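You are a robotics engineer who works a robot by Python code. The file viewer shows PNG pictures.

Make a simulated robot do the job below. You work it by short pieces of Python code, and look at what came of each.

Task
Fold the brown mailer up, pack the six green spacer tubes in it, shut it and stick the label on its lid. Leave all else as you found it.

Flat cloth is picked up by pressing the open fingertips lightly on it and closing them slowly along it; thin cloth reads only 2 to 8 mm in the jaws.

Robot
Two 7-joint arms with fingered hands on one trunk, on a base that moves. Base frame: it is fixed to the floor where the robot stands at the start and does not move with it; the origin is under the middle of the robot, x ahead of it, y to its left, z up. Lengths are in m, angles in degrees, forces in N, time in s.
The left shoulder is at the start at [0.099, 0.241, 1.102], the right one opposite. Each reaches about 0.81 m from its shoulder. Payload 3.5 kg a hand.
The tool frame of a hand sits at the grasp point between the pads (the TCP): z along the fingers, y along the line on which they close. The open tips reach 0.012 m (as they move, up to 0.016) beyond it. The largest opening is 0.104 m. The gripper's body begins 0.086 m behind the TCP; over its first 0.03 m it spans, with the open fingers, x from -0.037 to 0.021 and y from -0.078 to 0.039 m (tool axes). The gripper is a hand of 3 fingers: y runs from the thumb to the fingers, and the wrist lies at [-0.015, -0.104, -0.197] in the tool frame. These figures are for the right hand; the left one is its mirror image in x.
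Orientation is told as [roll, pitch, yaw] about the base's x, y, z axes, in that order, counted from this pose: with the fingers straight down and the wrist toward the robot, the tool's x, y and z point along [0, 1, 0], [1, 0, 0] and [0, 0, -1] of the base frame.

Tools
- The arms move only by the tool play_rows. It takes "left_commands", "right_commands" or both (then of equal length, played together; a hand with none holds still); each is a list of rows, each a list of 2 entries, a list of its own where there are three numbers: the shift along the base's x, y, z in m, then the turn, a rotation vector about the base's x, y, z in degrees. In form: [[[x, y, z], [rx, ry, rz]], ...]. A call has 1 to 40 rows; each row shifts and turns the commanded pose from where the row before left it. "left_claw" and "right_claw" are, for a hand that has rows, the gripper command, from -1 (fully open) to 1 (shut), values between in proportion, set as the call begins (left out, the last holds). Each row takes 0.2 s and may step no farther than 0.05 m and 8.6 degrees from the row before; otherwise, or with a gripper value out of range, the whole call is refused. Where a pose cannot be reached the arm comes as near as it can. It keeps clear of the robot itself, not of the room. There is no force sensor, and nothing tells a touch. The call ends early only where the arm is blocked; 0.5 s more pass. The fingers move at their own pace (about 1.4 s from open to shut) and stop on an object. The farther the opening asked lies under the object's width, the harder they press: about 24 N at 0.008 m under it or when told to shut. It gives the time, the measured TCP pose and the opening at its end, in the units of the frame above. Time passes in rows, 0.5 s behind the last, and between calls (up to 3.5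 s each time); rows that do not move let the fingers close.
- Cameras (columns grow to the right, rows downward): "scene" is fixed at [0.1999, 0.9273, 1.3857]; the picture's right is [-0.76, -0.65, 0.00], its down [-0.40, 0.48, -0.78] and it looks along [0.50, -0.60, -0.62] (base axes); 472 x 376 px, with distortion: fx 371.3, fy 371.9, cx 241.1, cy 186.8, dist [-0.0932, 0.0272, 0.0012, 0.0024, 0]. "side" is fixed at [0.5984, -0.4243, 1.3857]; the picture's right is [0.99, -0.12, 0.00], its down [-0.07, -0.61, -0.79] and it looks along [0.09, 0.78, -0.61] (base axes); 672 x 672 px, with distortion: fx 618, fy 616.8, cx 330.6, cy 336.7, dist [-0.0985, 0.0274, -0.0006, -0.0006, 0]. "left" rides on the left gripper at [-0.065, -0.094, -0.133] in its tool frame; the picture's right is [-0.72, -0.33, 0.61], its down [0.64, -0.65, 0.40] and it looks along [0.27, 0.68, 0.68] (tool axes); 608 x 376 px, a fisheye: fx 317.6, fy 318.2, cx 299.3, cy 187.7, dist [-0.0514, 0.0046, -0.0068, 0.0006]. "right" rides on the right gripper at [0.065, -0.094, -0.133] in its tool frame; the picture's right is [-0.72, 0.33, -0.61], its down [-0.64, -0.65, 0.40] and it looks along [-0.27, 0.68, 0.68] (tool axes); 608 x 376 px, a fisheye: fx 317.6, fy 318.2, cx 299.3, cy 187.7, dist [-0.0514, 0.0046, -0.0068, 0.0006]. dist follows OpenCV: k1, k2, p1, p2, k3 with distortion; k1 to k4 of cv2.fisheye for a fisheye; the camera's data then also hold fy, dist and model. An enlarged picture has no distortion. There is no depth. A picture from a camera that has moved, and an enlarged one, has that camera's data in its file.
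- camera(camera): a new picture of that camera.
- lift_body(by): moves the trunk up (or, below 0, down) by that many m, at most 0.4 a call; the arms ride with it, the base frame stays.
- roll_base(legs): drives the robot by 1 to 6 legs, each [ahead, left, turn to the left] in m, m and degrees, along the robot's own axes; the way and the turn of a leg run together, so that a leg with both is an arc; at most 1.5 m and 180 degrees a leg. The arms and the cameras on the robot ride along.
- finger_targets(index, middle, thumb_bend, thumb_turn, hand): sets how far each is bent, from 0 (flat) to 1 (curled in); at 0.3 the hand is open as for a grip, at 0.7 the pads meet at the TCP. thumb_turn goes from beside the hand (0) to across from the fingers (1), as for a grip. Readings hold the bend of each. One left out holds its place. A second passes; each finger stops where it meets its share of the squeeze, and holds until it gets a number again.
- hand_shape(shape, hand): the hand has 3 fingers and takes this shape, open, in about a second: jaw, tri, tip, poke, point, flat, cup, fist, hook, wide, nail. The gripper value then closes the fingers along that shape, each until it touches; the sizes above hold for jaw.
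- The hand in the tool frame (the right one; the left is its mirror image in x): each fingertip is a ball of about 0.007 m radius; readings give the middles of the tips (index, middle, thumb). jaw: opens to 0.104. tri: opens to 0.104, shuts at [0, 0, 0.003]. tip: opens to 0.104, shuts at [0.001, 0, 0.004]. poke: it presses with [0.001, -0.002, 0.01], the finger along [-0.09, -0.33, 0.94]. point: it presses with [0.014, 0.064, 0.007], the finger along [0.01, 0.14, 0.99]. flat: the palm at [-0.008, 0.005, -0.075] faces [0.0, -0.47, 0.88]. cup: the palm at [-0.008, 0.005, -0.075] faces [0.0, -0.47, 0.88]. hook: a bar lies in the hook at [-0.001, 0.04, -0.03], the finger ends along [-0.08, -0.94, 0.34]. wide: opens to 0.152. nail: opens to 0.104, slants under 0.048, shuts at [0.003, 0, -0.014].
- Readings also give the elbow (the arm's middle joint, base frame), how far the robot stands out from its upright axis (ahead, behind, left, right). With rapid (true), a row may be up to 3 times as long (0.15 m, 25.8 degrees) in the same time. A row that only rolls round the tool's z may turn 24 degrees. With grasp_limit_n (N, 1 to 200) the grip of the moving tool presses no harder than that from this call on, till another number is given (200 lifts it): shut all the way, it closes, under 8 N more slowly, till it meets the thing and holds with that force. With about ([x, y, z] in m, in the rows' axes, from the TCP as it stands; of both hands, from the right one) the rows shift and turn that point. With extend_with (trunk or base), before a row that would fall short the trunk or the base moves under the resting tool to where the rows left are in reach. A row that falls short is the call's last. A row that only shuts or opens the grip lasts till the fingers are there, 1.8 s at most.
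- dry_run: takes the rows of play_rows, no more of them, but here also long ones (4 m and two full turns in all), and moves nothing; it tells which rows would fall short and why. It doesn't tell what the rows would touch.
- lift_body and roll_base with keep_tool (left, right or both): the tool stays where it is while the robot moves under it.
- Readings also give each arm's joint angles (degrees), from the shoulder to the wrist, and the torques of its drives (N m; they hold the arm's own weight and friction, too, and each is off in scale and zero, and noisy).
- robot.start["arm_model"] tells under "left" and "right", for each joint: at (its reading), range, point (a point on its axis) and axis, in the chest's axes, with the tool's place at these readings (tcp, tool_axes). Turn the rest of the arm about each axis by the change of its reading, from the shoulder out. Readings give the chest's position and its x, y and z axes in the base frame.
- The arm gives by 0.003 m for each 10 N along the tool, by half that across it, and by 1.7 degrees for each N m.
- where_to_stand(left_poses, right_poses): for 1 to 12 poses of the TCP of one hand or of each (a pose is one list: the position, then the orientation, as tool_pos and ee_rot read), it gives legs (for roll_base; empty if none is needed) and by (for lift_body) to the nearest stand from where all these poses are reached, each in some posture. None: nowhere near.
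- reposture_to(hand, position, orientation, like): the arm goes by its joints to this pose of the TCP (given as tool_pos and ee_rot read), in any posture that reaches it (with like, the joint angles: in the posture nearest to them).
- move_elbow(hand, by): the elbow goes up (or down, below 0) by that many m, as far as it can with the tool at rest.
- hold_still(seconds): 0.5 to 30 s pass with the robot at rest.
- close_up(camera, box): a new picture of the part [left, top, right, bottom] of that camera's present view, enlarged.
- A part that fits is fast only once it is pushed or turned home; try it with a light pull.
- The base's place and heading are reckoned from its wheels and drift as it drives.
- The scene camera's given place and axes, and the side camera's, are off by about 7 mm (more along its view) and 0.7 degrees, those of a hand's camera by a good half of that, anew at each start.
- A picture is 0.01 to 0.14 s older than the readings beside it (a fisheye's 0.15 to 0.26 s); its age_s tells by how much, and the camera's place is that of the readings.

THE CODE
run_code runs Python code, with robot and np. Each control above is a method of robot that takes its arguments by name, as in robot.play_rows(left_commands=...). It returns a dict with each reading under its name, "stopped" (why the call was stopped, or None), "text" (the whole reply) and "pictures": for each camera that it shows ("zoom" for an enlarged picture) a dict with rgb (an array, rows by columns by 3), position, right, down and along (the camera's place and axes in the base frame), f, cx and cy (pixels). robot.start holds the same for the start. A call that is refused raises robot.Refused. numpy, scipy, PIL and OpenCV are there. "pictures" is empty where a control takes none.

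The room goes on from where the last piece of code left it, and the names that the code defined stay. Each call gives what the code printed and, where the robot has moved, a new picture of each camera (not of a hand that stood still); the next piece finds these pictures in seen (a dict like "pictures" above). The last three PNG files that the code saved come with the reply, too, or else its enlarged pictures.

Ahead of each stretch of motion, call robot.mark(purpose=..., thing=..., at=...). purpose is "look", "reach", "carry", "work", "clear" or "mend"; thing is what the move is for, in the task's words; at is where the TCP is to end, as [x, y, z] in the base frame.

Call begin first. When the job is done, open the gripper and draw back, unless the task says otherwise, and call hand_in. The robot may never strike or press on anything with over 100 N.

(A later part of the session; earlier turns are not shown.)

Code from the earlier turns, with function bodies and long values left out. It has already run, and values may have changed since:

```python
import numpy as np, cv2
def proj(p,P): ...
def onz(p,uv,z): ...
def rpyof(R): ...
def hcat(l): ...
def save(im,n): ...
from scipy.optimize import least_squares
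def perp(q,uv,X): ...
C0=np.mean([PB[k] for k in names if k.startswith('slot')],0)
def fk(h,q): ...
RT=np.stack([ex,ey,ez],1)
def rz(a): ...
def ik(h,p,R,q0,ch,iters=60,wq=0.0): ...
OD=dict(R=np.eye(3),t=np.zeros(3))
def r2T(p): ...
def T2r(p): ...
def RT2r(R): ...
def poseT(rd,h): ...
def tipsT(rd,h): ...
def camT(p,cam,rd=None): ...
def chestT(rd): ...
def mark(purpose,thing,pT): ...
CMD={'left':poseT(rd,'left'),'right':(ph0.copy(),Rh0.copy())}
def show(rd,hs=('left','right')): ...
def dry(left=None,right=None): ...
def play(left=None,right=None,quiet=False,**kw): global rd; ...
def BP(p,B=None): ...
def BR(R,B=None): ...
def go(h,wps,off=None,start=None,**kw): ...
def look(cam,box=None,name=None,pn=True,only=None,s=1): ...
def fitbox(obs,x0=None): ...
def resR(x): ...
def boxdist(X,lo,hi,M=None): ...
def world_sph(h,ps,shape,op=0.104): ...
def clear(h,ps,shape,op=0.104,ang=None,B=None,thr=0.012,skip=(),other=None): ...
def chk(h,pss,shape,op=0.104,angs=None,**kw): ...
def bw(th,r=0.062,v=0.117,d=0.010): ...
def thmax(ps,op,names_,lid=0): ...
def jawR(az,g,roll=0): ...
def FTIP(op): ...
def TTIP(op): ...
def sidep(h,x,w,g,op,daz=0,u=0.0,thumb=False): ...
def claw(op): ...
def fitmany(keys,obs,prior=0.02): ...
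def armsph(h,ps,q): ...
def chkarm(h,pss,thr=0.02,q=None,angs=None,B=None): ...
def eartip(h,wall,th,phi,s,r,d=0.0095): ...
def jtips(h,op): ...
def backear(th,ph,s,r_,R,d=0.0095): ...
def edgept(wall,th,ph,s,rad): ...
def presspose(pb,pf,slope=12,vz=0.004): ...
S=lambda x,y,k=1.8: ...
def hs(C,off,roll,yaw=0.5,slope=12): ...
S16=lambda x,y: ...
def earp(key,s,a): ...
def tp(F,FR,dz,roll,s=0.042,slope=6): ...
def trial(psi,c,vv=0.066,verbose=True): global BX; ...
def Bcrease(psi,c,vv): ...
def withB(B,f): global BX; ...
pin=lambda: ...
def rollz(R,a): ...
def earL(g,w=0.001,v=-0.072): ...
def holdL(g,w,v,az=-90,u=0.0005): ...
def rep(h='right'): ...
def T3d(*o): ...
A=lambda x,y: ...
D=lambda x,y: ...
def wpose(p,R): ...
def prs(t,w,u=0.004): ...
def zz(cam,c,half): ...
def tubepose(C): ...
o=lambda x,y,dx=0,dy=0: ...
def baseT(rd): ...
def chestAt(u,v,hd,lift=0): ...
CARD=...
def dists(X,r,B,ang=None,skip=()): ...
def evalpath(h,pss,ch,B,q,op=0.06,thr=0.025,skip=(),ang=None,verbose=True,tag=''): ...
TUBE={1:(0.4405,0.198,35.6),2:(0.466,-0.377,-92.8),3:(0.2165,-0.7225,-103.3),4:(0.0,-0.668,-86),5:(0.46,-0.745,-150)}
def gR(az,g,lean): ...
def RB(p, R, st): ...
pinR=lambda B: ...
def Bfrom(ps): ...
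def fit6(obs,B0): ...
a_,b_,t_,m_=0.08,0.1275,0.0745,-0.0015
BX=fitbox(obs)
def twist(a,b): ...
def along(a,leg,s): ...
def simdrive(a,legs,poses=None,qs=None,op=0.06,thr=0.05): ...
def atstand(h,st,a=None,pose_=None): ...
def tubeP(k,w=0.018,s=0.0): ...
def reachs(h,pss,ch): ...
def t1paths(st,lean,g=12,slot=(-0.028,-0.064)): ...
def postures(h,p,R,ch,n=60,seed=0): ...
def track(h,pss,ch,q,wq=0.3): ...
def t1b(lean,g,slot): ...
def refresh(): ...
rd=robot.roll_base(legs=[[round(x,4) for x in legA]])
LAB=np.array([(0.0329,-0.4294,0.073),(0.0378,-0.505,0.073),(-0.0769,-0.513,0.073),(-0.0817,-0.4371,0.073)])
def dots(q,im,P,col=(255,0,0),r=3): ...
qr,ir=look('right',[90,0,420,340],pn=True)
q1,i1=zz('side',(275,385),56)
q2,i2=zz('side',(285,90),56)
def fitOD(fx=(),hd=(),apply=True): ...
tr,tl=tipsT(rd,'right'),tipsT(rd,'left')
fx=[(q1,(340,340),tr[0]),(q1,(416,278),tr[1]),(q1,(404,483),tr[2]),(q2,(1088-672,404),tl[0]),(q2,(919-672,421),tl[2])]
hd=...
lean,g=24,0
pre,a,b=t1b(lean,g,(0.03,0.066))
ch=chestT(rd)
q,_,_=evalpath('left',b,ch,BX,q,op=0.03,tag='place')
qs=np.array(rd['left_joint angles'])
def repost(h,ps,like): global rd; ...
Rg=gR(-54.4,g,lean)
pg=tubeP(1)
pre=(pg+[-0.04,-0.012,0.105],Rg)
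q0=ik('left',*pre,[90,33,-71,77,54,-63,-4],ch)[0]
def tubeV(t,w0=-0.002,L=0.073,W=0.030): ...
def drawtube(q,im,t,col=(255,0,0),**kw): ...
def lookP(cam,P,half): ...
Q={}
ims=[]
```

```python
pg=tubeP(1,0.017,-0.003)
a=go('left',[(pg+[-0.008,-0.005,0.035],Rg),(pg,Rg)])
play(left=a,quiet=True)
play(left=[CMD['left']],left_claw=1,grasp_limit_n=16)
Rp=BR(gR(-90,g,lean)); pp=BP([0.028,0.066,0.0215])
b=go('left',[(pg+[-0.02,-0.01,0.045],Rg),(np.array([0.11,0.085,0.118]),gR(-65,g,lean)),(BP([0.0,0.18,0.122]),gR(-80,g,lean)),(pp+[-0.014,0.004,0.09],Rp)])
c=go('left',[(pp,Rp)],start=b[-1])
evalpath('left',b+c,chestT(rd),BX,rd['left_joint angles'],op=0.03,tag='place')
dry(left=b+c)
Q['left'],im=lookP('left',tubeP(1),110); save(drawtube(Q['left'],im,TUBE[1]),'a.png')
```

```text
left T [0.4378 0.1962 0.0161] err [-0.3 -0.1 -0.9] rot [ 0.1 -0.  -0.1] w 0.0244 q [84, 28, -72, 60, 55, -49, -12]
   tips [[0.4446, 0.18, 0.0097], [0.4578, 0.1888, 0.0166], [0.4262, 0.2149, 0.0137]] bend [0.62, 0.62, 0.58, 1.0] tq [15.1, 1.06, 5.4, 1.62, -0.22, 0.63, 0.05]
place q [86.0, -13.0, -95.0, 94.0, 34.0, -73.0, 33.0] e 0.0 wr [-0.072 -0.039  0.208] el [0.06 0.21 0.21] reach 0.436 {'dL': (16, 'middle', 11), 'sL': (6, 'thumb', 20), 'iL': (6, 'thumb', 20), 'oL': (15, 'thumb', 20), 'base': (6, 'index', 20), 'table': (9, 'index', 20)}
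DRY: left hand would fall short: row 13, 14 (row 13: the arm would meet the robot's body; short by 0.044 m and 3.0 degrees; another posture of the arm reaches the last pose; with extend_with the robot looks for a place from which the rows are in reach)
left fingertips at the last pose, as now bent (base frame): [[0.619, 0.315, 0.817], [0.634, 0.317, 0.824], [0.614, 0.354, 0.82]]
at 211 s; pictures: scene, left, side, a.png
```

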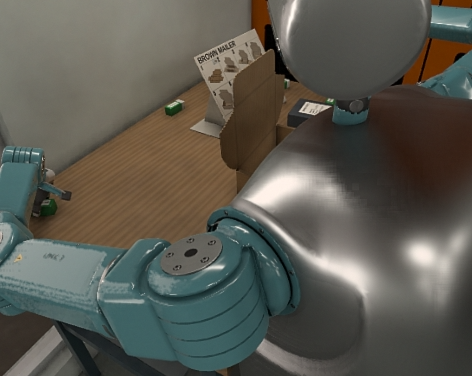

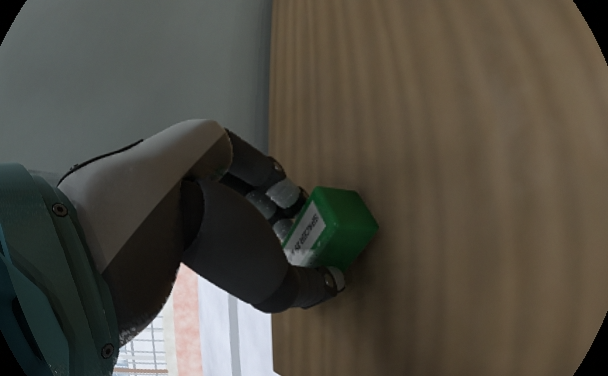

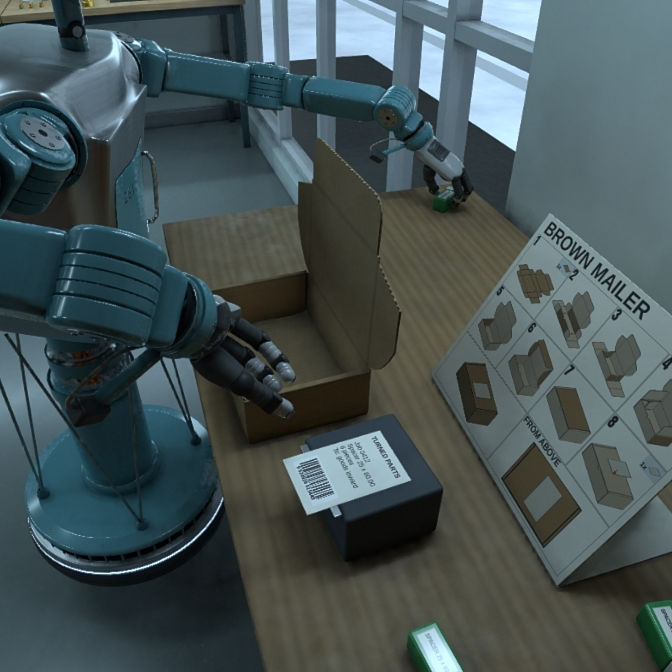

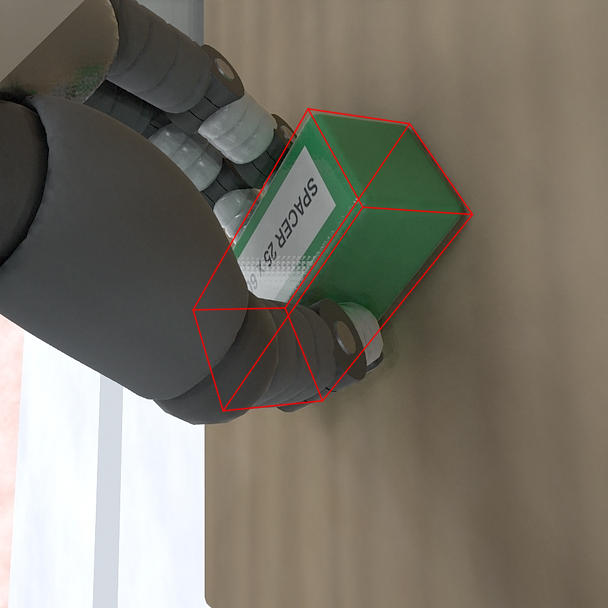

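```python
for l_,az_ in ((12,-85),(4,-88)):
    b=go('left',[(pg+[-0.02,-0.01,0.045],Rg),(np.array([0.11,0.09,0.125]),gR(-72,g,l_+4)),(BP([-0.002,0.185,0.128]),gR(az_,g,l_)),(pp+[-0.016,0.004,0.095],BR(gR(-90,g,17)))])
    c=go('left',[(pp,Rp)],start=b[-1])
    evalpath('left',b+c,chestT(rd),BX,rd['left_joint angles'],op=0.03,tag='place'); print(reachs('left',b+c,chestT(rd)).round(2))
    r=dry(left=b+c)
    if 'every row' in r['text']: break
# clearance of the carried tube
def carried(h,pss,grasp,t,thr=0.02,skip=('table',)):
    u,v,ax=t[:3]; X=np.array([np.array([u,v,0.013])+rz(ax)@[s,b*0.008,c*0.008] for s in np.linspace(-0.03,0.03,7) for b in(-1,1) for c in (-1,1)])
    Xl=(X-grasp[0])@grasp[1]; W={}
    for i,(p,R) in enumerate(pss):
        for n,(d,j) in dists(p+Xl@R.T,np.full(len(Xl),0.008),BX,None,skip).items():
            if d<thr and d<W.get(n,(9,))[0]: W[n]=(round(float(d),3),i)
    print('tube',W)
carried('left',b+c,(pg,Rg),TUBE[1],0.03)
```

```text
place q [88.0, -13.0, -96.0, 94.0, 35.0, -72.0, 35.0] e 0.0 wr [-0.072 -0.039  0.208] el [0.06 0.21 0.22] reach 0.436 {'dL': (20, 'middle', 11), 'sL': (6, 'thumb', 20), 'iL': (6, 'thumb', 20), 'oL': (15, 'thumb', 20), 'base': (6, 'index', 20), 'table': (9, 'index', 20)}
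[0.52 0.5  0.48 0.46 0.43 0.4  0.36 0.34 0.31 0.3  0.29 0.28 0.28 0.3  0.33 0.36 0.4  0.42 0.43 0.43 0.44]
DRY: left hand would fall short: row 13, 14 (row 13: the arm would meet the robot's body; short by 0.01 m and 1.0 degrees; another posture of the arm reaches the last pose; with extend_with the robot looks for a place from which the rows are in reach)
left fingertips at the last pose, as now bent (base frame): [[0.619, 0.314, 0.817], [0.634, 0.317, 0.824], [0.614, 0.354, 0.82]]
place q [89.0, -14.0, -97.0, 94.0, 35.0, -71.0, 36.0] e 0.0 wr [-0.072 -0.039  0.208] el [0.06 0.21 0.23] reach 0.436 {'dL': (20, 'middle', 11), 'sL': (6, 'thumb', 20), 'iL': (6, 'thumb', 20), 'oL': (15, 'thumb', 20), 'base': (6, 'index', 20), 'table': (9, 'index', 20)}
[0.52 0.5  0.49 0.46 0.43 0.4  0.38 0.35 0.33 0.31 0.3  0.29 0.29 0.31 0.34 0.36 0.4  0.42 0.43 0.43 0.44]
DRY: every row is in reach
left fingertips at the last pose, as now bent (base frame): [[0.619, 0.314, 0.817], [0.634, 0.317, 0.824], [0.614, 0.354, 0.82]]
tube {'oL': (0.023, 15), 'sL': (0.023, 16), 'iL': (0.023, 16), 'lid': (0.021, 19), 'B': (0.009, 20), 'base': (-0.0, 20)}
at 211 s; pictures: scene, side
```

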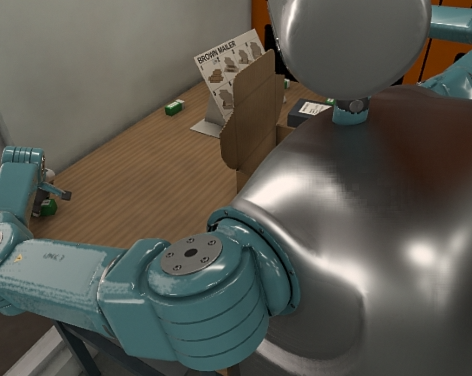

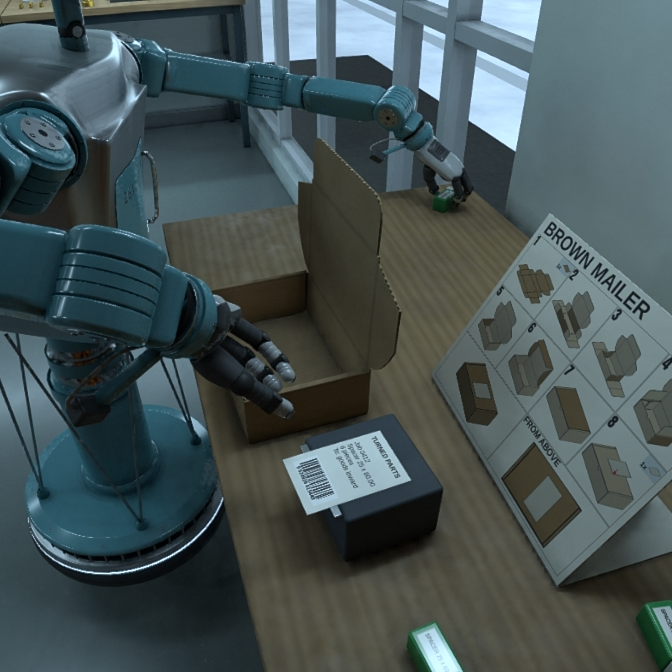

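```python
mark('carry','green spacer tube 1',pp)
GR={'left':(pg,Rg,TUBE[1])}
play(left=b)
def heldV(h):
    pg_,Rg_,t=GR[h]; p,R=poseT(rd,h); return p+((tubeV(t)-pg_)@Rg_)@R.T
def drawV(q,im,V,col=(255,255,0)):
    im=np.ascontiguousarray(im).copy(); U=proj(q,V)
    for i in range(8):
        for j in (1,2,4):
            if not i&j: cv2.line(im,tuple(int(x*16) for x in U[i]),tuple(int(x*16) for x in U[i|j]),col,1,cv2.LINE_AA,4)
    return im
ql,il=look('left',[200,20,556,376]); qs,is_=look('side',[190,170,410,390])
save(hcat([drawV(ql,il,heldV('left')),drawV(qs,is_,heldV('left'))]),'a.png')
```

```text
left T [-0.0177 -0.1364  0.1156] err [-0.4  0.5 -0.9] rot [ 0.5  0.1 -0. ] w 0.023 q [103, -13, -89, 98, 55, -72, 37]
   tips [[-0.0215, -0.152, 0.1092], [-0.0068, -0.1528, 0.1147], [-0.0175, -0.1145, 0.1132]] bend [0.63, 0.62, 0.59, 1.0] tq [10.44, 0.37, 6.73, 0.53, -0.57, 0.4, 0.1]
at 215 s; pictures: scene, left, side, a.png
```

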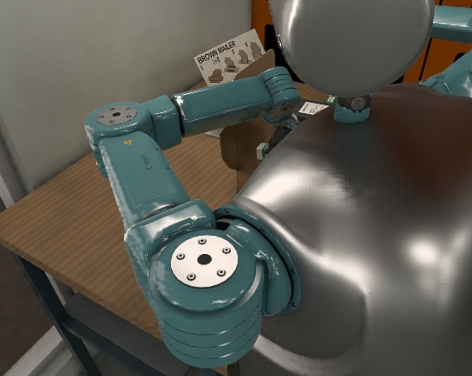

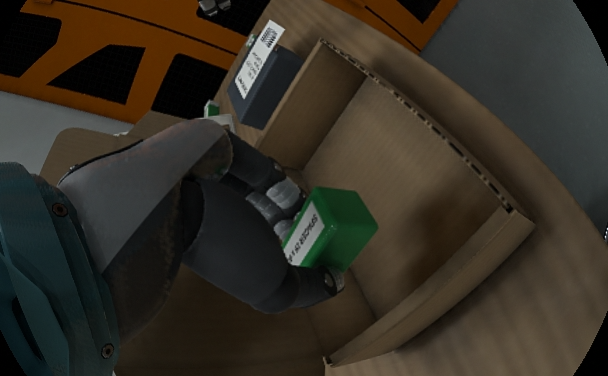

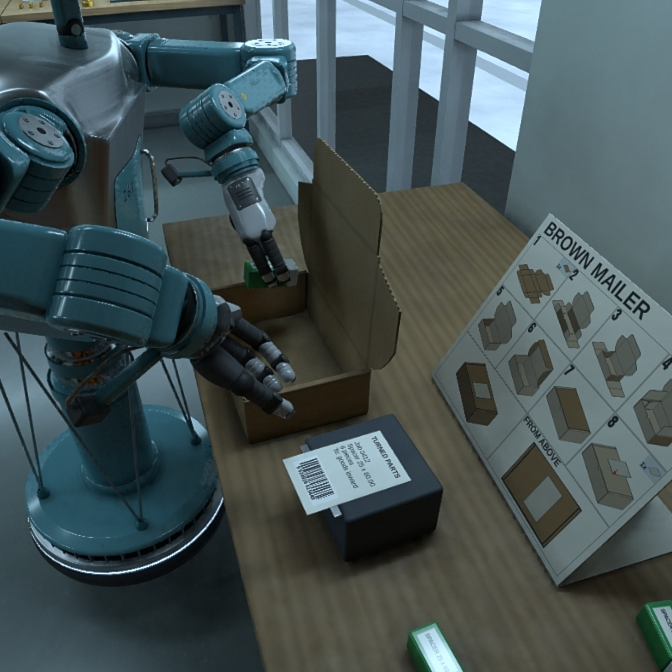

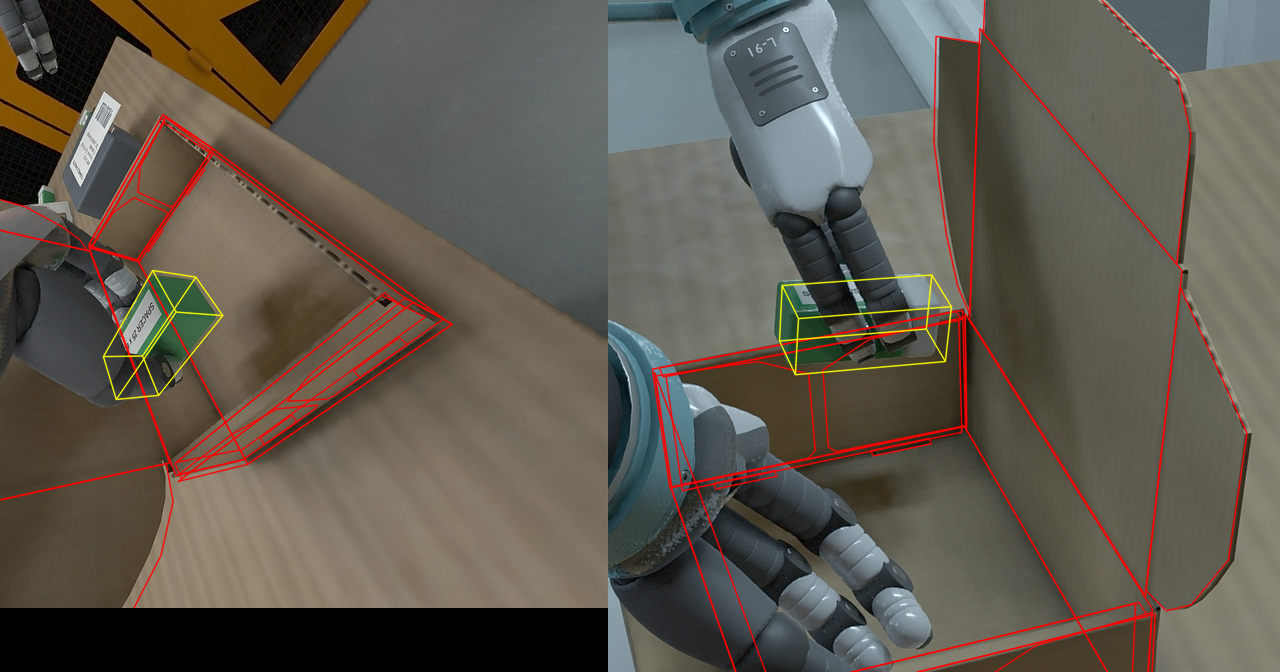

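```python
pp=BP([0.03,0.066,0.020])
c=go('left',[(pp+[-0.004,0,0.035],BR(gR(-90,g,lean-1))),(pp,Rp)])
play(left=c,quiet=True)
mark('clear','green spacer tube 1',pp+[-0.016,0.004,0.095])
play(left=[CMD['left']],left_claw=claw(0.045))
ql,il=look('left',[200,20,556,376]); qs,is_=look('side',[190,170,410,390])
save(hcat([drawV(ql,il,heldV('left')),drawV(qs,is_,heldV('left'))]),'a.png')
# plan exit and the way to tube 2
stB=(-0.33,-0.05,-45,0); chB=chestAt(*stB)
way=(np.array([0.36,-0.07,0.14]),gR(-22,8,-32))
ex=go('left',[(pp+[-0.016,0.002,0.09],BR(gR(-90,0,17))),(BP([-0.002,0.185,0.122]),gR(-88,0,4)),(np.array([0.11,0.08,0.125]),gR(-68,2,-4)),way])
q,_,_=evalpath('left',ex,chestT(rd),BX,rd['left_joint angles'],op=0.045,tag='exit'); print(len(ex))
dry(left=ex)
legB=twist(baseT(rd),stB)
for s in np.linspace(0.1,1,10):
    st=along(baseT(rd),legB,s); q,w,e=evalpath('left',[way],chestAt(*st),BX,q,op=0.045,thr=0.04,verbose=s>0.95 or abs(s-0.5)<0.01)
    if w or e>1e-3: print(s,w,e)
for az_,g_,l_ in ((-3,10,-35),(-12,6,-38),(-12,4,-44),(-18,4,-40)):
    Rg2=gR(az_,g_,l_); pg2=tubeP(2,0.017,-0.008)
    a=go('left',[(pg2+[-0.01,0.07,0.075],Rg2),(pg2+[0,0.012,0.03],Rg2),(pg2,Rg2)],start=way)
    evalpath('left',a,chB,BX,q,op=0.055,thr=0.04,tag=str((az_,g_,l_)))
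print(CARD)
```

```text
left T [ 0.0001 -0.1411  0.0197] err [-0.5 -0.2 -0.3] rot [-0.2 -0.1 -0. ] w 0.0482 q [85, -13, -95, 94, 33, -73, 33]
   tips [[-0.0024, -0.1712, 0.0131], [0.0129, -0.1708, 0.0204], [-0.0008, -0.105, 0.0179]] bend [0.52, 0.52, 0.5, 1.0] tq [10.34, -3.11, 5.92, 1.84, -0.51, 0.13, 0.08]
exit q [88.0, 3.0, -57.0, 51.0, 52.0, -51.0, 47.0] e 0.0 wr [0.279 0.08  0.285] el [0.1  0.29 0.23] reach 0.548 {'oL': (19, 'thumb', 0), 'sL': (10, 'thumb', 0), 'iL': (10, 'thumb', 0), 'dL': (18, 'middle', 7)}
19
DRY: every row is in reach
left fingertips at the last pose, as now bent (base frame): [[0.987, 0.463, 0.945], [0.99, 0.477, 0.936], [0.924, 0.476, 0.936]]
 q [70.0, 50.0, -48.0, 99.0, 55.0, -58.0, 62.0] e 0.0 wr [0.279 0.08  0.285] el [0.15 0.32 0.21] reach 0.42 {}
 q [45.0, 108.0, -49.0, 112.0, 89.0, -18.0, 53.0] e 0.0 wr [0.279 0.08  0.285] el [0.1  0.28 0.37] reach 0.372 {}
(-3, 10, -35) q [67.0, 28.0, -42.0, 55.0, 17.0, -44.0, 82.0] e 0.0 wr [ 0.335 -0.249  0.153] el [ 0.16 -0.03  0.16] reach 0.542 {'card_face': (10, 'cam', 6), 'dL': (-16, 'upper', 9), 'wall': (36, 'middle', 8), 'card_strut': (33, 'cam', 9), 'card_back': (31, 'cam', 9), 'table': (4, 'thumb', 9), 'rail': (38, 'thumb', 9)}
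(-12, 6, -38) q [70.0, 30.0, -41.0, 47.0, 44.0, -36.0, 55.0] e 0.0 wr [ 0.371 -0.22   0.154] el [ 0.17 -0.02  0.17] reach 0.555 {'dL': (-9, 'upper', 9), 'card_face': (35, 'cam', 7), 'wall': (29, 'middle', 8), 'table': (4, 'middle', 9), 'rail': (38, 'middle', 9)}
(-12, 4, -44) q [69.0, 30.0, -40.0, 44.0, 56.0, -31.0, 47.0] e 0.0 wr [ 0.381 -0.205  0.143] el [ 0.17 -0.02  0.17] reach 0.56 {'wall': (27, 'middle', 8), 'dL': (-8, 'upper', 9), 'table': (2, 'middle', 9), 'rail': (36, 'middle', 9)}
(-18, 4, -40) q [73.0, 28.0, -39.0, 36.0, 65.0, -35.0, 29.0] e 0.0 wr [ 0.395 -0.206  0.153] el [ 0.17 -0.04  0.18] reach 0.57 {'dL': (-9, 'upper', 9), 'wall': (25, 'middle', 8), 'table': (3, 'middle', 9), 'lid': (36, 'upper', 9), 'rail': (37, 'middle', 9)}
{'face': array([[ 0.1695, -0.291 ,  0.    ],
       [ 0.1547, -0.63  ,  0.    ],
       [ 0.291 , -0.634 ,  0.237 ],
       [ 0.306 , -0.295 ,  0.237 ]]), 'foot': array([[ 0.17 , -0.3  ,  0.002],
       [ 0.155, -0.63 ,  0.002],
       [ 0.337, -0.63 ,  0.002],
       [ 0.351, -0.31 ,  0.002]]), 'strut': array([[ 0.19, -0.33,  0.  ],
       [ 0.33, -0.34,  0.  ],
       [ 0.28, -0.33,  0.19]]), 'strut2': array([[ 0.18, -0.59,  0.  ],
       [ 0.32, -0.6 ,  0.  ],
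       [ 0.27, -0.59,  0.19]]), 'back': array([[ 0.33, -0.34,  0.  ],
       [ 0.32, -0.6 ,  0.  ],
       [ 0.27, -0.59,  0.19],
       [ 0.28, -0.33,  0.19]])}
at 218 s; pictures: scene, left, side, a.png
```

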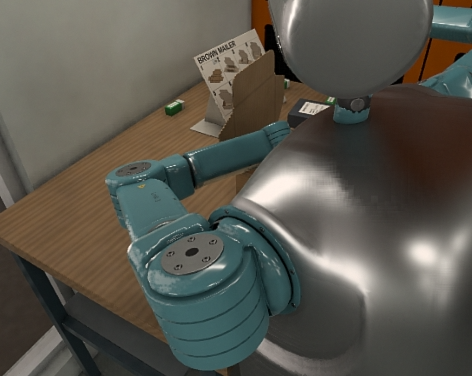

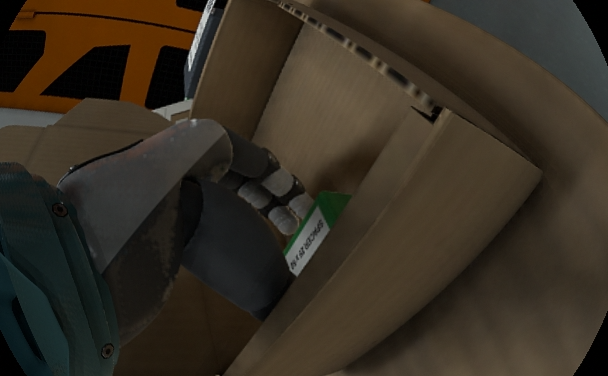

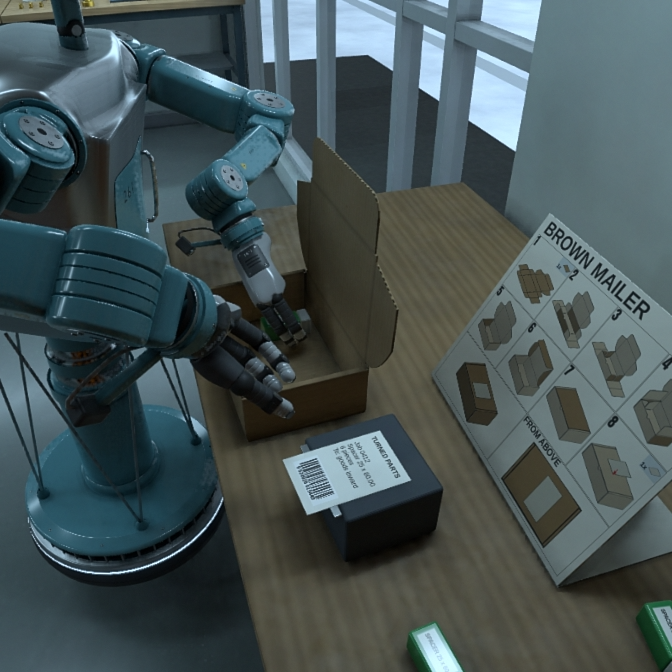

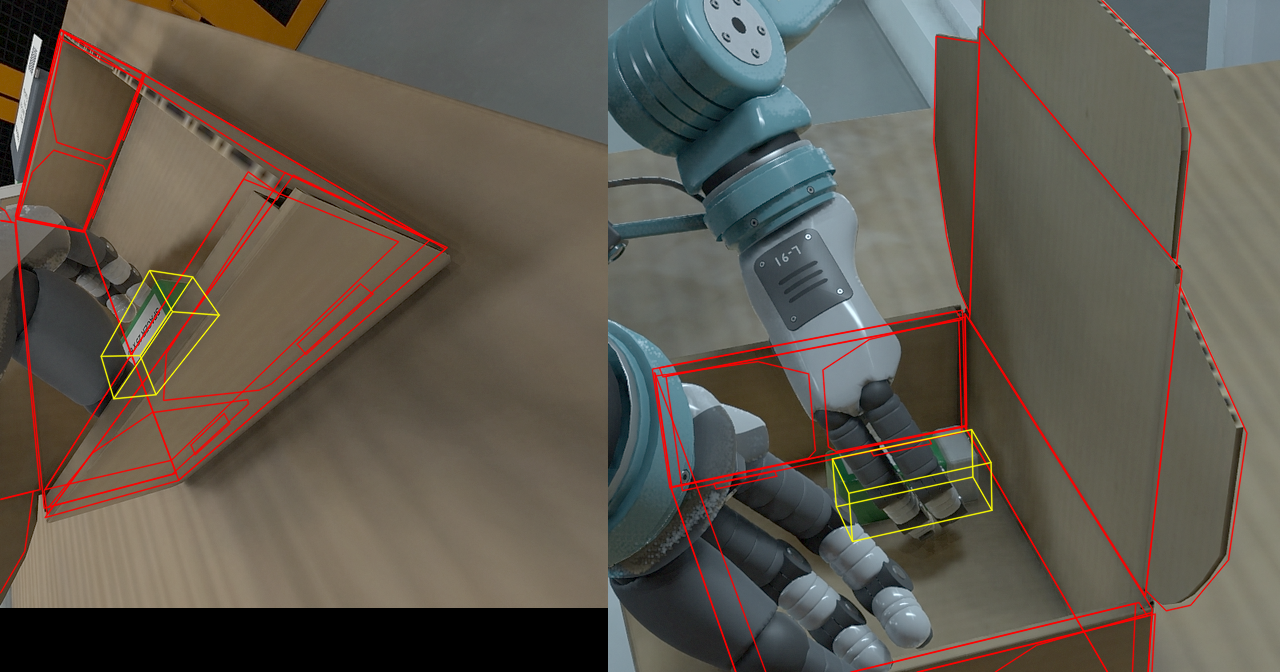

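```python
way=(np.array([0.35,-0.04,0.14]),gR(-20,10,-30))
ex=go('left',[(pp+[-0.014,-0.002,0.09],BR(gR(-90,0,17))),(BP([-0.004,0.185,0.122]),gR(-88,0,4)),(np.array([0.11,0.085,0.125]),gR(-68,2,-4)),way])
r=dry(left=ex)
if 'every row' in r['text']:
    mark('reach','green spacer tube 2',way[0])
    play(left=ex)
qa,ia=look('scene',[190,30,370,230],'a.png',pn=True)
qb,ib=look('side',[190,215,430,455],'b.png',pn=True)
```

```text
DRY: every row is in reach
left fingertips at the last pose, as now bent (base frame): [[0.972, 0.491, 0.946], [0.974, 0.506, 0.937], [0.908, 0.502, 0.935]]
left T [ 0.3507 -0.0418  0.1408] err [ 0.7 -1.8  0.8] rot [ 0.   0.1 -0.1] w 0.0441 q [90, 13, -71, 66, 52, -50, 64]
   tips [[0.3775, -0.0567, 0.1443], [0.3829, -0.0441, 0.1371], [0.3222, -0.0357, 0.1342]] bend [0.52, 0.52, 0.54, 1.0] tq [15.23, -0.06, 5.19, 2.3, -0.3, 0.76, 0.13]
at 222 s; pictures: scene, left, side, a.png, b.png
```

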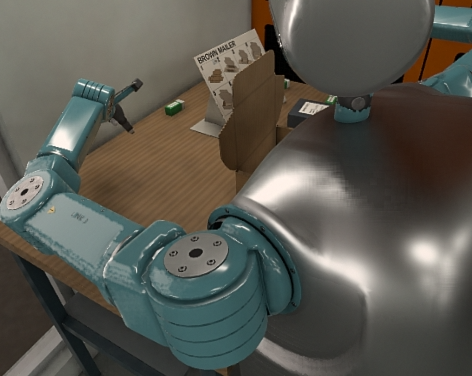

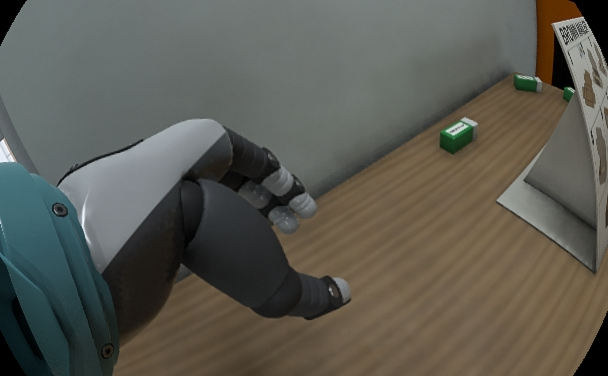

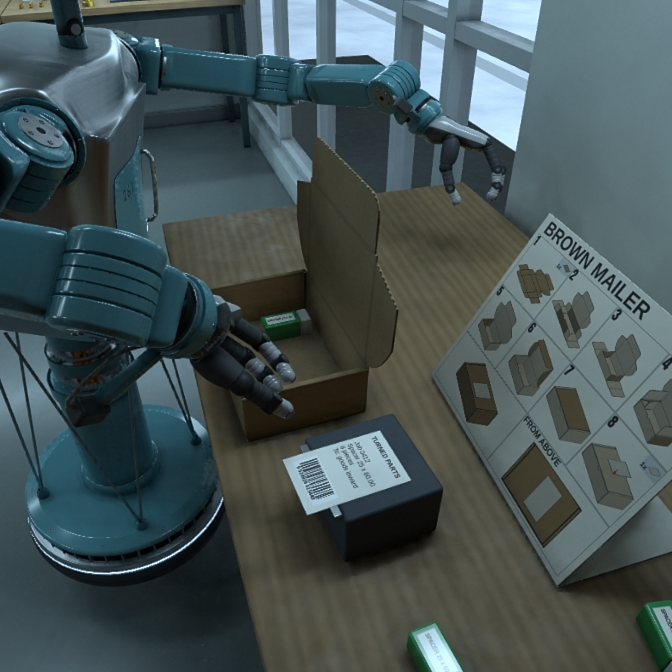

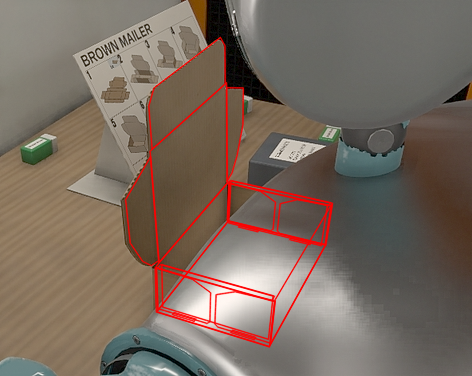

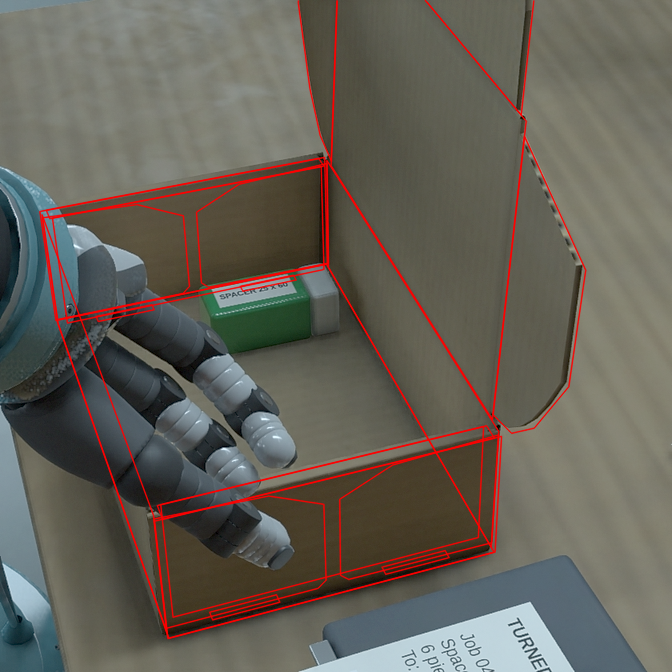

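```python
obs=[(qb,(150,515),(-a_,-b_,t_)),(qb,(165,635),(-a_,-b_,m_)),(qb,(501,428),(a_,-b_,t_)),(qb,(492,549),(a_,-b_,m_)),(qb,(324,153),(a_,b_,t_))]
BX=fitbox(obs)
q56,im=look('left',[495,50,595,150],pn=False); im=drawtube(q56,im,TUBE[5]); 
q2_,im2=lookP('left',tubeP(2),40); im2=drawtube(q2_,im2,TUBE[2])
save(hcat([im,im2]),'a.png')
```

```text
box [-0.0264 -0.2038  1.8806] rms mm 1.21
at 222 s; pictures: a.png
```

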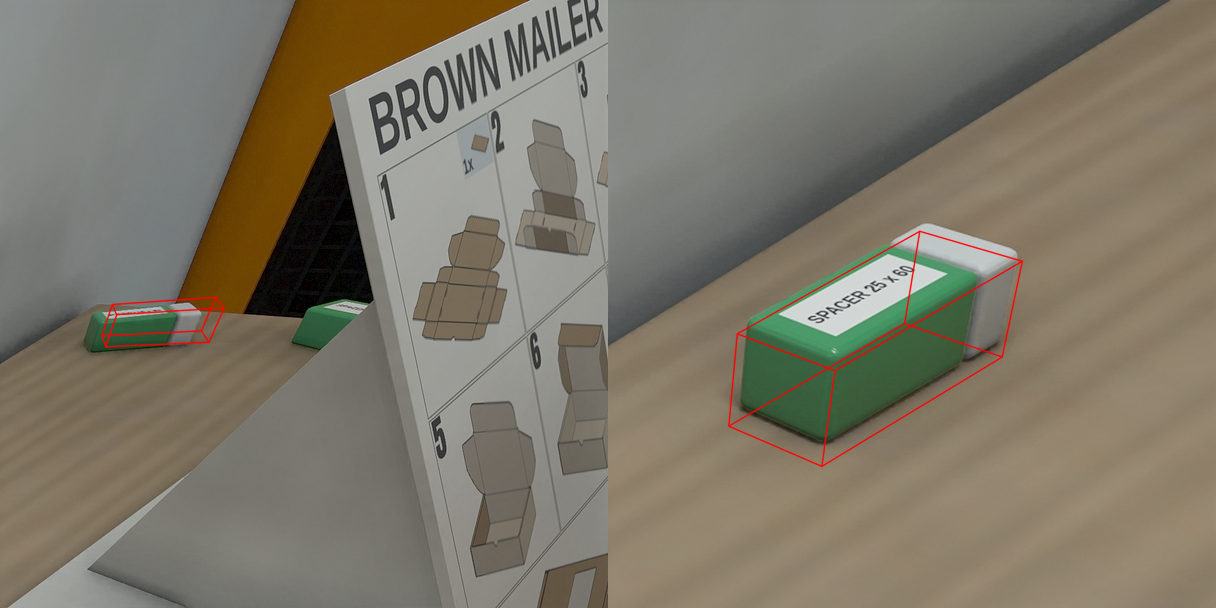

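```python
print('T5',onz(q56,[(90,351),(196,344)],-0.002).round(3),'T6',onz(q56,[(292,345),(318,349)],-0.002).round(3),onz(q56,[(305,312),(325,307)],0.028).round(3))
Q['scene'],i1=lookP('scene',tubeP(2),35); Q['side'],i2=lookP('side',[0.46,-0.38,0.013],56)
save(hcat([drawtube(Q['scene'],i1,TUBE[2]),i2]),'a.png')
def rawtube(q,uv,ax,L=0.073,W=0.03): pass
print(onz(q2_,[(741-608,411),(826-608,442)],-0.002).round(4),onz(q2_,[(746-608,322),(836-608,353),(1020-608,250),(925-608,222)],0.028).round(4))
q0=np.array(rd['left_joint angles']); a0=baseT(rd)
res=[]
for st in [(-0.33,v,hd,0) for v,hd in ((-0.05,-45),(-0.03,-45),(-0.01,-45),(0.02,-55),(0.04,-55),(-0.08,-35),(-0.06,-35))]:
    leg=twist(a0,st); q=q0
    for s in np.linspace(0.1,1,10): q,e,pts=ik('left',*way,q,chestAt(*along(a0,leg,s)),wq=0.3)
    print(st,q.round(0),pts[3].round(2))
    for az_,g_,l_ in ((-8,10,-36),(-10,13,-40)):
        Rg2=gR(az_,g_,l_); pg2=tubeP(2,0.018,-0.008)
        a=go('left',[(pg2+[-0.01,0.07,0.075],Rg2),(pg2+[0,0.012,0.03],Rg2),(pg2,Rg2)],start=way)
        evalpath('left',a,chestAt(*st),BX,q,op=0.055,thr=0.03,tag='   '+str((az_,g_,l_)),skip=('rail',))
```

```text
T5 [[ 0.49  -0.698 -0.002]
 [ 0.427 -0.742 -0.002]] T6 [[ 0.37  -0.761 -0.002]
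 [ 0.354 -0.757 -0.002]] [[ 0.371 -0.751  0.028]
 [ 0.364 -0.766  0.028]]
[[ 0.4848 -0.3493 -0.002 ]
 [ 0.4586 -0.3499 -0.002 ]] [[ 0.4846 -0.3474  0.028 ]
 [ 0.4575 -0.347   0.028 ]
 [ 0.4527 -0.4177  0.028 ]
 [ 0.4809 -0.4194  0.028 ]]
(-0.33, -0.05, -45, 0) [ 68. 110. -68. 117.  77. -22.  60.] [0.07 0.3  0.36]
   (-8, 10, -36) q [75.0, 35.0, -64.0, 53.0, 32.0, -35.0, 87.0] e 0.0 wr [ 0.347 -0.235  0.152] el [ 0.18 -0.01  0.19] reach 0.544 {'card_face': (18, 'cam', 7), 'dL': (2, 'upper', 10), 'table': (6, 'thumb', 10)}
   (-10, 13, -40) q [73.0, 36.0, -63.0, 55.0, 26.0, -30.0, 94.0] e 0.0 wr [ 0.343 -0.225  0.138] el [ 0.18 -0.    0.18] reach 0.54 {'card_face': (24, 'cam', 7), 'dL': (3, 'upper', 10), 'table': (5, 'thumb', 10), 'card_strut': (28, 'cam', 10), 'card_back': (28, 'cam', 10)}
(-0.33, -0.03, -45, 0) [ 69. 107. -67. 118.  71. -26.  67.] [0.08 0.31 0.35]
   (-8, 10, -36) q [77.0, 30.0, -64.0, 47.0, 32.0, -34.0, 86.0] e 0.0 wr [ 0.347 -0.235  0.152] el [ 0.18 -0.02  0.19] reach 0.555 {'card_face': (18, 'cam', 7), 'dL': (5, 'upper', 10), 'table': (6, 'thumb', 10)}
   (-10, 13, -40) q [75.0, 32.0, -64.0, 50.0, 27.0, -29.0, 93.0] e 0.0 wr [ 0.343 -0.226  0.138] el [ 0.18 -0.    0.19] reach 0.551 {'card_face': (24, 'cam', 7), 'dL': (7, 'upper', 10), 'table': (5, 'thumb', 10), 'card_strut': (28, 'cam', 10), 'card_back': (28, 'cam', 10)}
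(-0.33, -0.01, -45, 0) [ 70. 104. -66. 118.  66. -29.  72.] [0.1  0.33 0.34]
   (-8, 10, -36) q [79.0, 25.0, -64.0, 39.0, 34.0, -32.0, 83.0] e 0.0 wr [ 0.347 -0.235  0.152] el [ 0.17 -0.02  0.2 ] reach 0.566 {'card_face': (18, 'cam', 7), 'dL': (9, 'upper', 10), 'table': (6, 'thumb', 10)}
   (-10, 13, -40) q [77.0, 27.0, -64.0, 42.0, 28.0, -27.0, 90.0] e 0.0 wr [ 0.343 -0.225  0.138] el [ 0.17 -0.01  0.19] reach 0.562 {'card_face': (24, 'cam', 7), 'dL': (11, 'upper', 10), 'table': (5, 'thumb', 10), 'card_strut': (28, 'cam', 10), 'card_back': (28, 'cam', 10)}
(-0.33, 0.02, -55, 0) [ 67. 118. -72. 122.  62. -20.  81.] [0.1  0.31 0.38]
   (-8, 10, -36) q [75.0, 40.0, -65.0, 51.0, 31.0, -35.0, 93.0] e 0.0 wr [ 0.347 -0.235  0.152] el [ 0.2 -0.   0.2] reach 0.548 {'card_face': (18, 'cam', 7), 'table': (6, 'thumb', 10), 'dL': (20, 'upper', 10)}
   (-10, 13, -40) q [74.0, 42.0, -66.0, 54.0, 24.0, -31.0, 103.0] e 0.0 wr [ 0.343 -0.226  0.138] el [0.2  0.01 0.19] reach 0.544 {'card_face': (24, 'cam', 7), 'table': (5, 'thumb', 10), 'dL': (23, 'upper', 10), 'card_strut': (28, 'cam', 10), 'card_back': (28, 'cam', 10)}
(-0.33, 0.04, -55, 0) [ 68. 115. -70. 122.  58. -25.  84.] [0.11 0.33 0.37]
   (-8, 10, -36) q [77.0, 35.0, -64.0, 44.0, 31.0, -34.0, 90.0] e 0.0 wr [ 0.347 -0.235  0.152] el [ 0.19 -0.01  0.2 ] reach 0.56 {'card_face': (18, 'cam', 7), 'table': (6, 'thumb', 10), 'dL': (21, 'upper', 10)}
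   (-10, 13, -40) q [75.0, 37.0, -65.0, 47.0, 25.0, -29.0, 99.0] e 0.0 wr [ 0.343 -0.226  0.138] el [0.19 0.   0.19] reach 0.555 {'card_face': (24, 'cam', 7), 'table': (5, 'thumb', 10), 'dL': (25, 'upper', 10), 'card_strut': (28, 'cam', 10), 'card_back': (28, 'cam', 10)}
(-0.33, -0.08, -35, 0) [ 72.  95. -64. 113.  78. -32.  54.] [0.07 0.31 0.31]
   (-8, 10, -36) q [80.0, 19.0, -66.0, 39.0, 39.0, -30.0, 75.0] e 0.0 wr [ 0.347 -0.235  0.152] el [ 0.16 -0.04  0.2 ] reach 0.566 {'card_face': (18, 'cam', 7), 'dL': (-4, 'upper', 10), 'table': (6, 'thumb', 10), 'lid': (29, 'upper', 10)}
   (-10, 13, -40) q [77.0, 21.0, -64.0, 42.0, 34.0, -26.0, 81.0] e 0.0 wr [ 0.343 -0.225  0.138] el [ 0.16 -0.02  0.19] reach 0.562 {'card_face': (24, 'cam', 7), 'dL': (-5, 'upper', 10), 'table': (5, 'thumb', 10), 'card_strut': (28, 'cam', 10), 'card_back': (28, 'cam', 10)}
(-0.33, -0.06, -35, 0) [ 73.  92. -64. 113.  73. -34.  59.] [0.08 0.32 0.3 ]
   (-8, 10, -36) q [82.0, 12.0, -65.0, 27.0, 42.0, -27.0, 70.0] e 0.0 wr [ 0.347 -0.235  0.152] el [ 0.14 -0.05  0.21] reach 0.577 {'card_face': (18, 'cam', 7), 'dL': (-7, 'upper', 10), 'table': (6, 'thumb', 10), 'lid': (17, 'upper', 10), 'tuck': (22, 'upper', 10)}
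   (-10, 13, -40) q [80.0, 15.0, -65.0, 32.0, 37.0, -23.0, 77.0] e 0.0 wr [ 0.343 -0.225  0.138] el [ 0.15 -0.03  0.2 ] reach 0.573 {'card_face': (24, 'cam', 7), 'dL': (-7, 'upper', 10), 'table': (5, 'thumb', 10), 'card_strut': (28, 'cam', 10), 'card_back': (28, 'cam', 10)}
at 222 s; pictures: a.png
```

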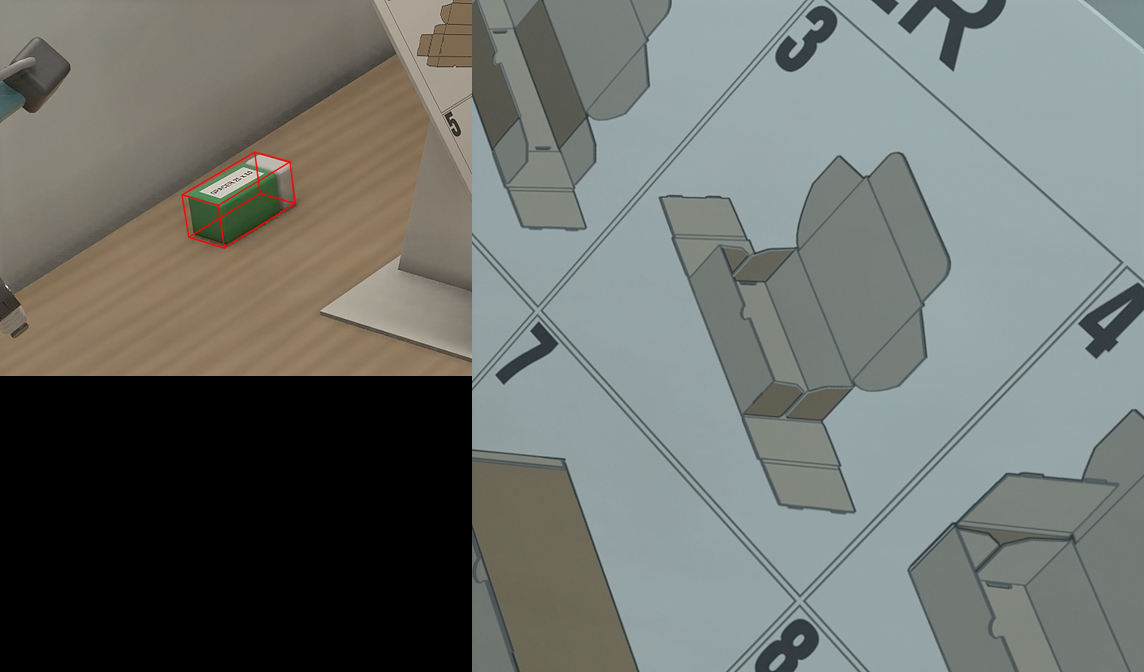

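```python
q,im=look('side',[0,100,330,430],pn=False)
u0,v0,h0=baseT(rd)
def ring(w,r): return [np.array([u0,v0,w])+rz(h0)@[r*np.cos(a),r*np.sin(a),0] for a in np.radians(np.arange(-100,101,10))]
im=dots(q,im,ring(0,0.184),(255,0,0),2); im=dots(q,im,ring(0.1,0.184),(255,255,0),2); im=dots(q,im,[[u0,v0,w] for w in np.arange(-0.5,0.4,0.1)],(0,255,0),2)
save(cv2.resize(im,None,fx=1.4,fy=1.4),'a.png')
```

```text
at 222 s; pictures: a.png
```

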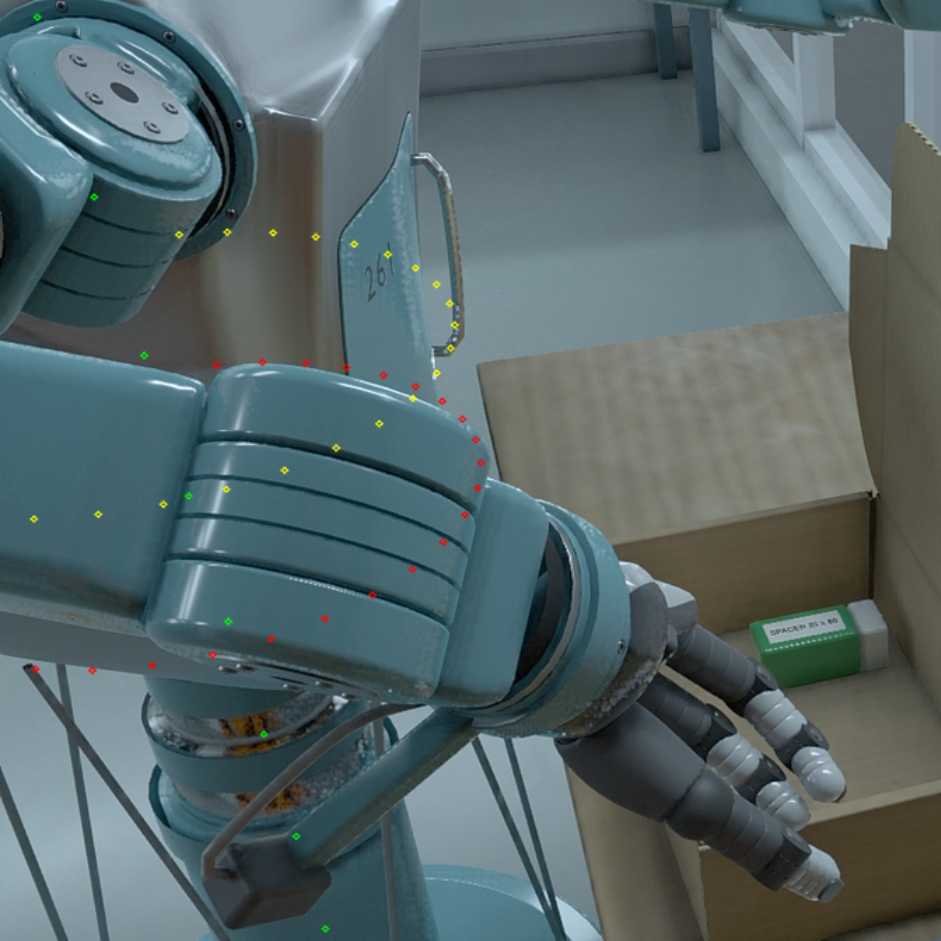

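```python
TUBE[2]=(0.468,-0.381,-93.2)
stB=(-0.338,0.033,-57,0); legB=twist(baseT(rd),stB); print(legB)
simdrive(baseT(rd),[legB],poses={'right':CMD['right']})
q=np.array(rd['left_joint angles'])
for s in np.linspace(0.1,1,10): q,w,e=evalpath('left',[way],chestAt(*along(baseT(rd),legB,s)),BX,q,op=0.045,thr=0.03,verbose=s>0.99)
Rg2=gR(-9,11,-38); pg2=tubeP(2,0.018,-0.008)
a=go('left',[(pg2+[-0.01,0.07,0.075],Rg2),(pg2+[0,0.012,0.03],Rg2),(pg2,Rg2)],start=way)
q,w,e=evalpath('left',a,chestAt(*stB),BX,q,op=0.055,thr=0.03,skip=('rail',))
if e<1e-3 and w.get('dL',(1,))[0]>0.015:
    rd=robot.roll_base(legs=[[round(x,4) for x in legB]],keep_tool='left')
    print(rd['stopped'],rd['t'],baseT(rd)); refresh(); show(rd); print(r2T(rd['left_elbow']),rd['chest position'])
```

```text
[0.08336963843033811, -0.10986763071059337, -42.28676180238999]
right ends [-0.558 -0.594  0.177] {}
max u -0.3269942070261164
 q [67.0, 119.0, -72.0, 120.0, 62.0, -20.0, 81.0] e 0.0 wr [0.256 0.102 0.285] el [0.1  0.31 0.38] reach 0.34 {}
 q [76.0, 40.0, -65.0, 46.0, 32.0, -30.0, 93.0] e 0.0 wr [ 0.349 -0.234  0.146] el [ 0.19 -0.01  0.2 ] reach 0.557 {'card_face': (21, 'cam', 7), 'dL': (15, 'upper', 10), 'table': (5, 'thumb', 10)}
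None 228.5 (np.float64(-0.336148505345283), np.float64(0.03281575704327544), -57.513238197610015)
left T [ 0.3502 -0.0463  0.1403] err [0. 0. 0.] rot [0. 0. 0.] w 0.0441 q [71, 119, -75, 120, 63, -21, 78]
   tips [[0.3768, -0.0615, 0.144], [0.3824, -0.0489, 0.1367], [0.3218, -0.0399, 0.1335]] bend [0.52, 0.52, 0.54, 1.0] tq [1.16, 6.77, 6.08, -0.89, -0.14, 0.6, -0.01]
right T [-0.5616 -0.5927  0.1766] err [0. 0. 0.] rot [0. 0. 0.] w 0.0358 q [61, 114, -56, 98, 147, -66, -137]
   tips [[-0.5454, -0.5771, 0.1653], [-0.5365, -0.5852, 0.1754], [-0.5794, -0.61, 0.1791]] bend [0.57, 0.57, 0.56, 1.0] tq [1.5, 10.38, 5.05, -1.75, 0.54, 0.01, -0.02]
[0.0989 0.3124 0.3705] [0.309, 0.3773, 1.1089]
at 229 s; pictures: scene, right, left, side
```

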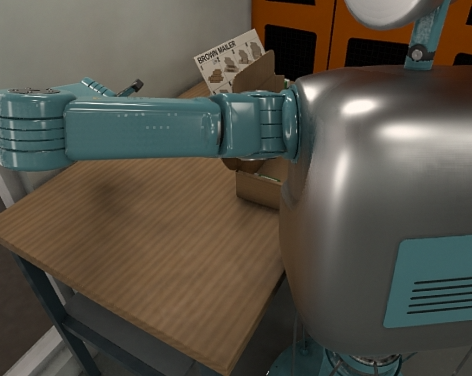

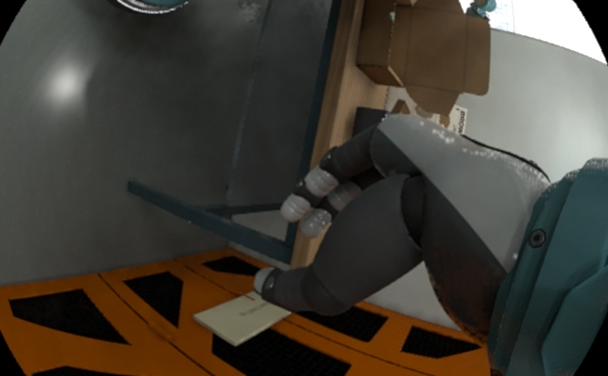

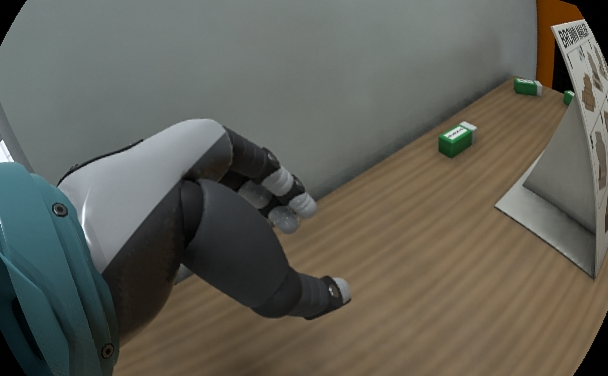

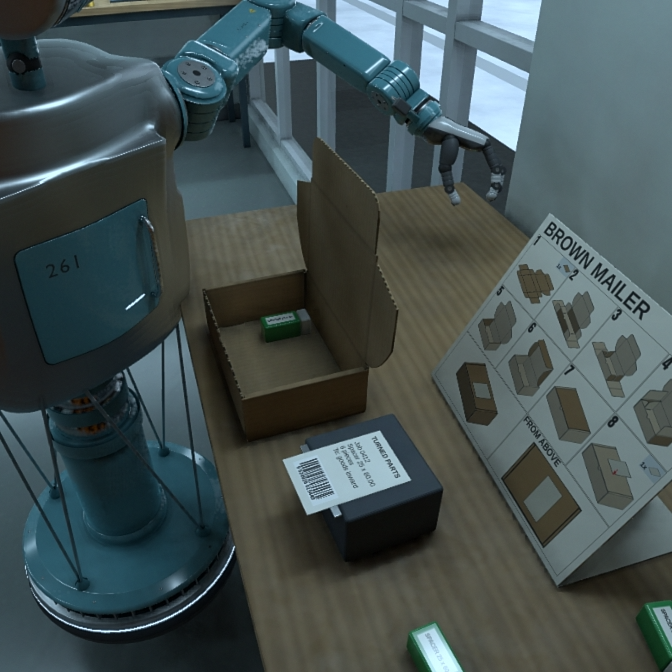

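```python
q1,i1=zz('side',(475,180),56); i1=dots(q1,i1,tipsT(rd,'left'),r=5)
qr,ir=look('right',[340,0,520,180],pn=True)
q2_,im2=lookP('left',tubeP(2),80); im2=drawtube(q2_,im2,TUBE[2]); im2=dots(q2_,im2,CARD['foot'])
save(hcat([i1,ir,im2]),'a.png'); print(tipsT(rd,'left'))
```

```text
[[ 0.3768 -0.0615  0.144 ]
 [ 0.3824 -0.0489  0.1367]
 [ 0.3218 -0.0399  0.1335]]
at 229 s; pictures: a.png
```

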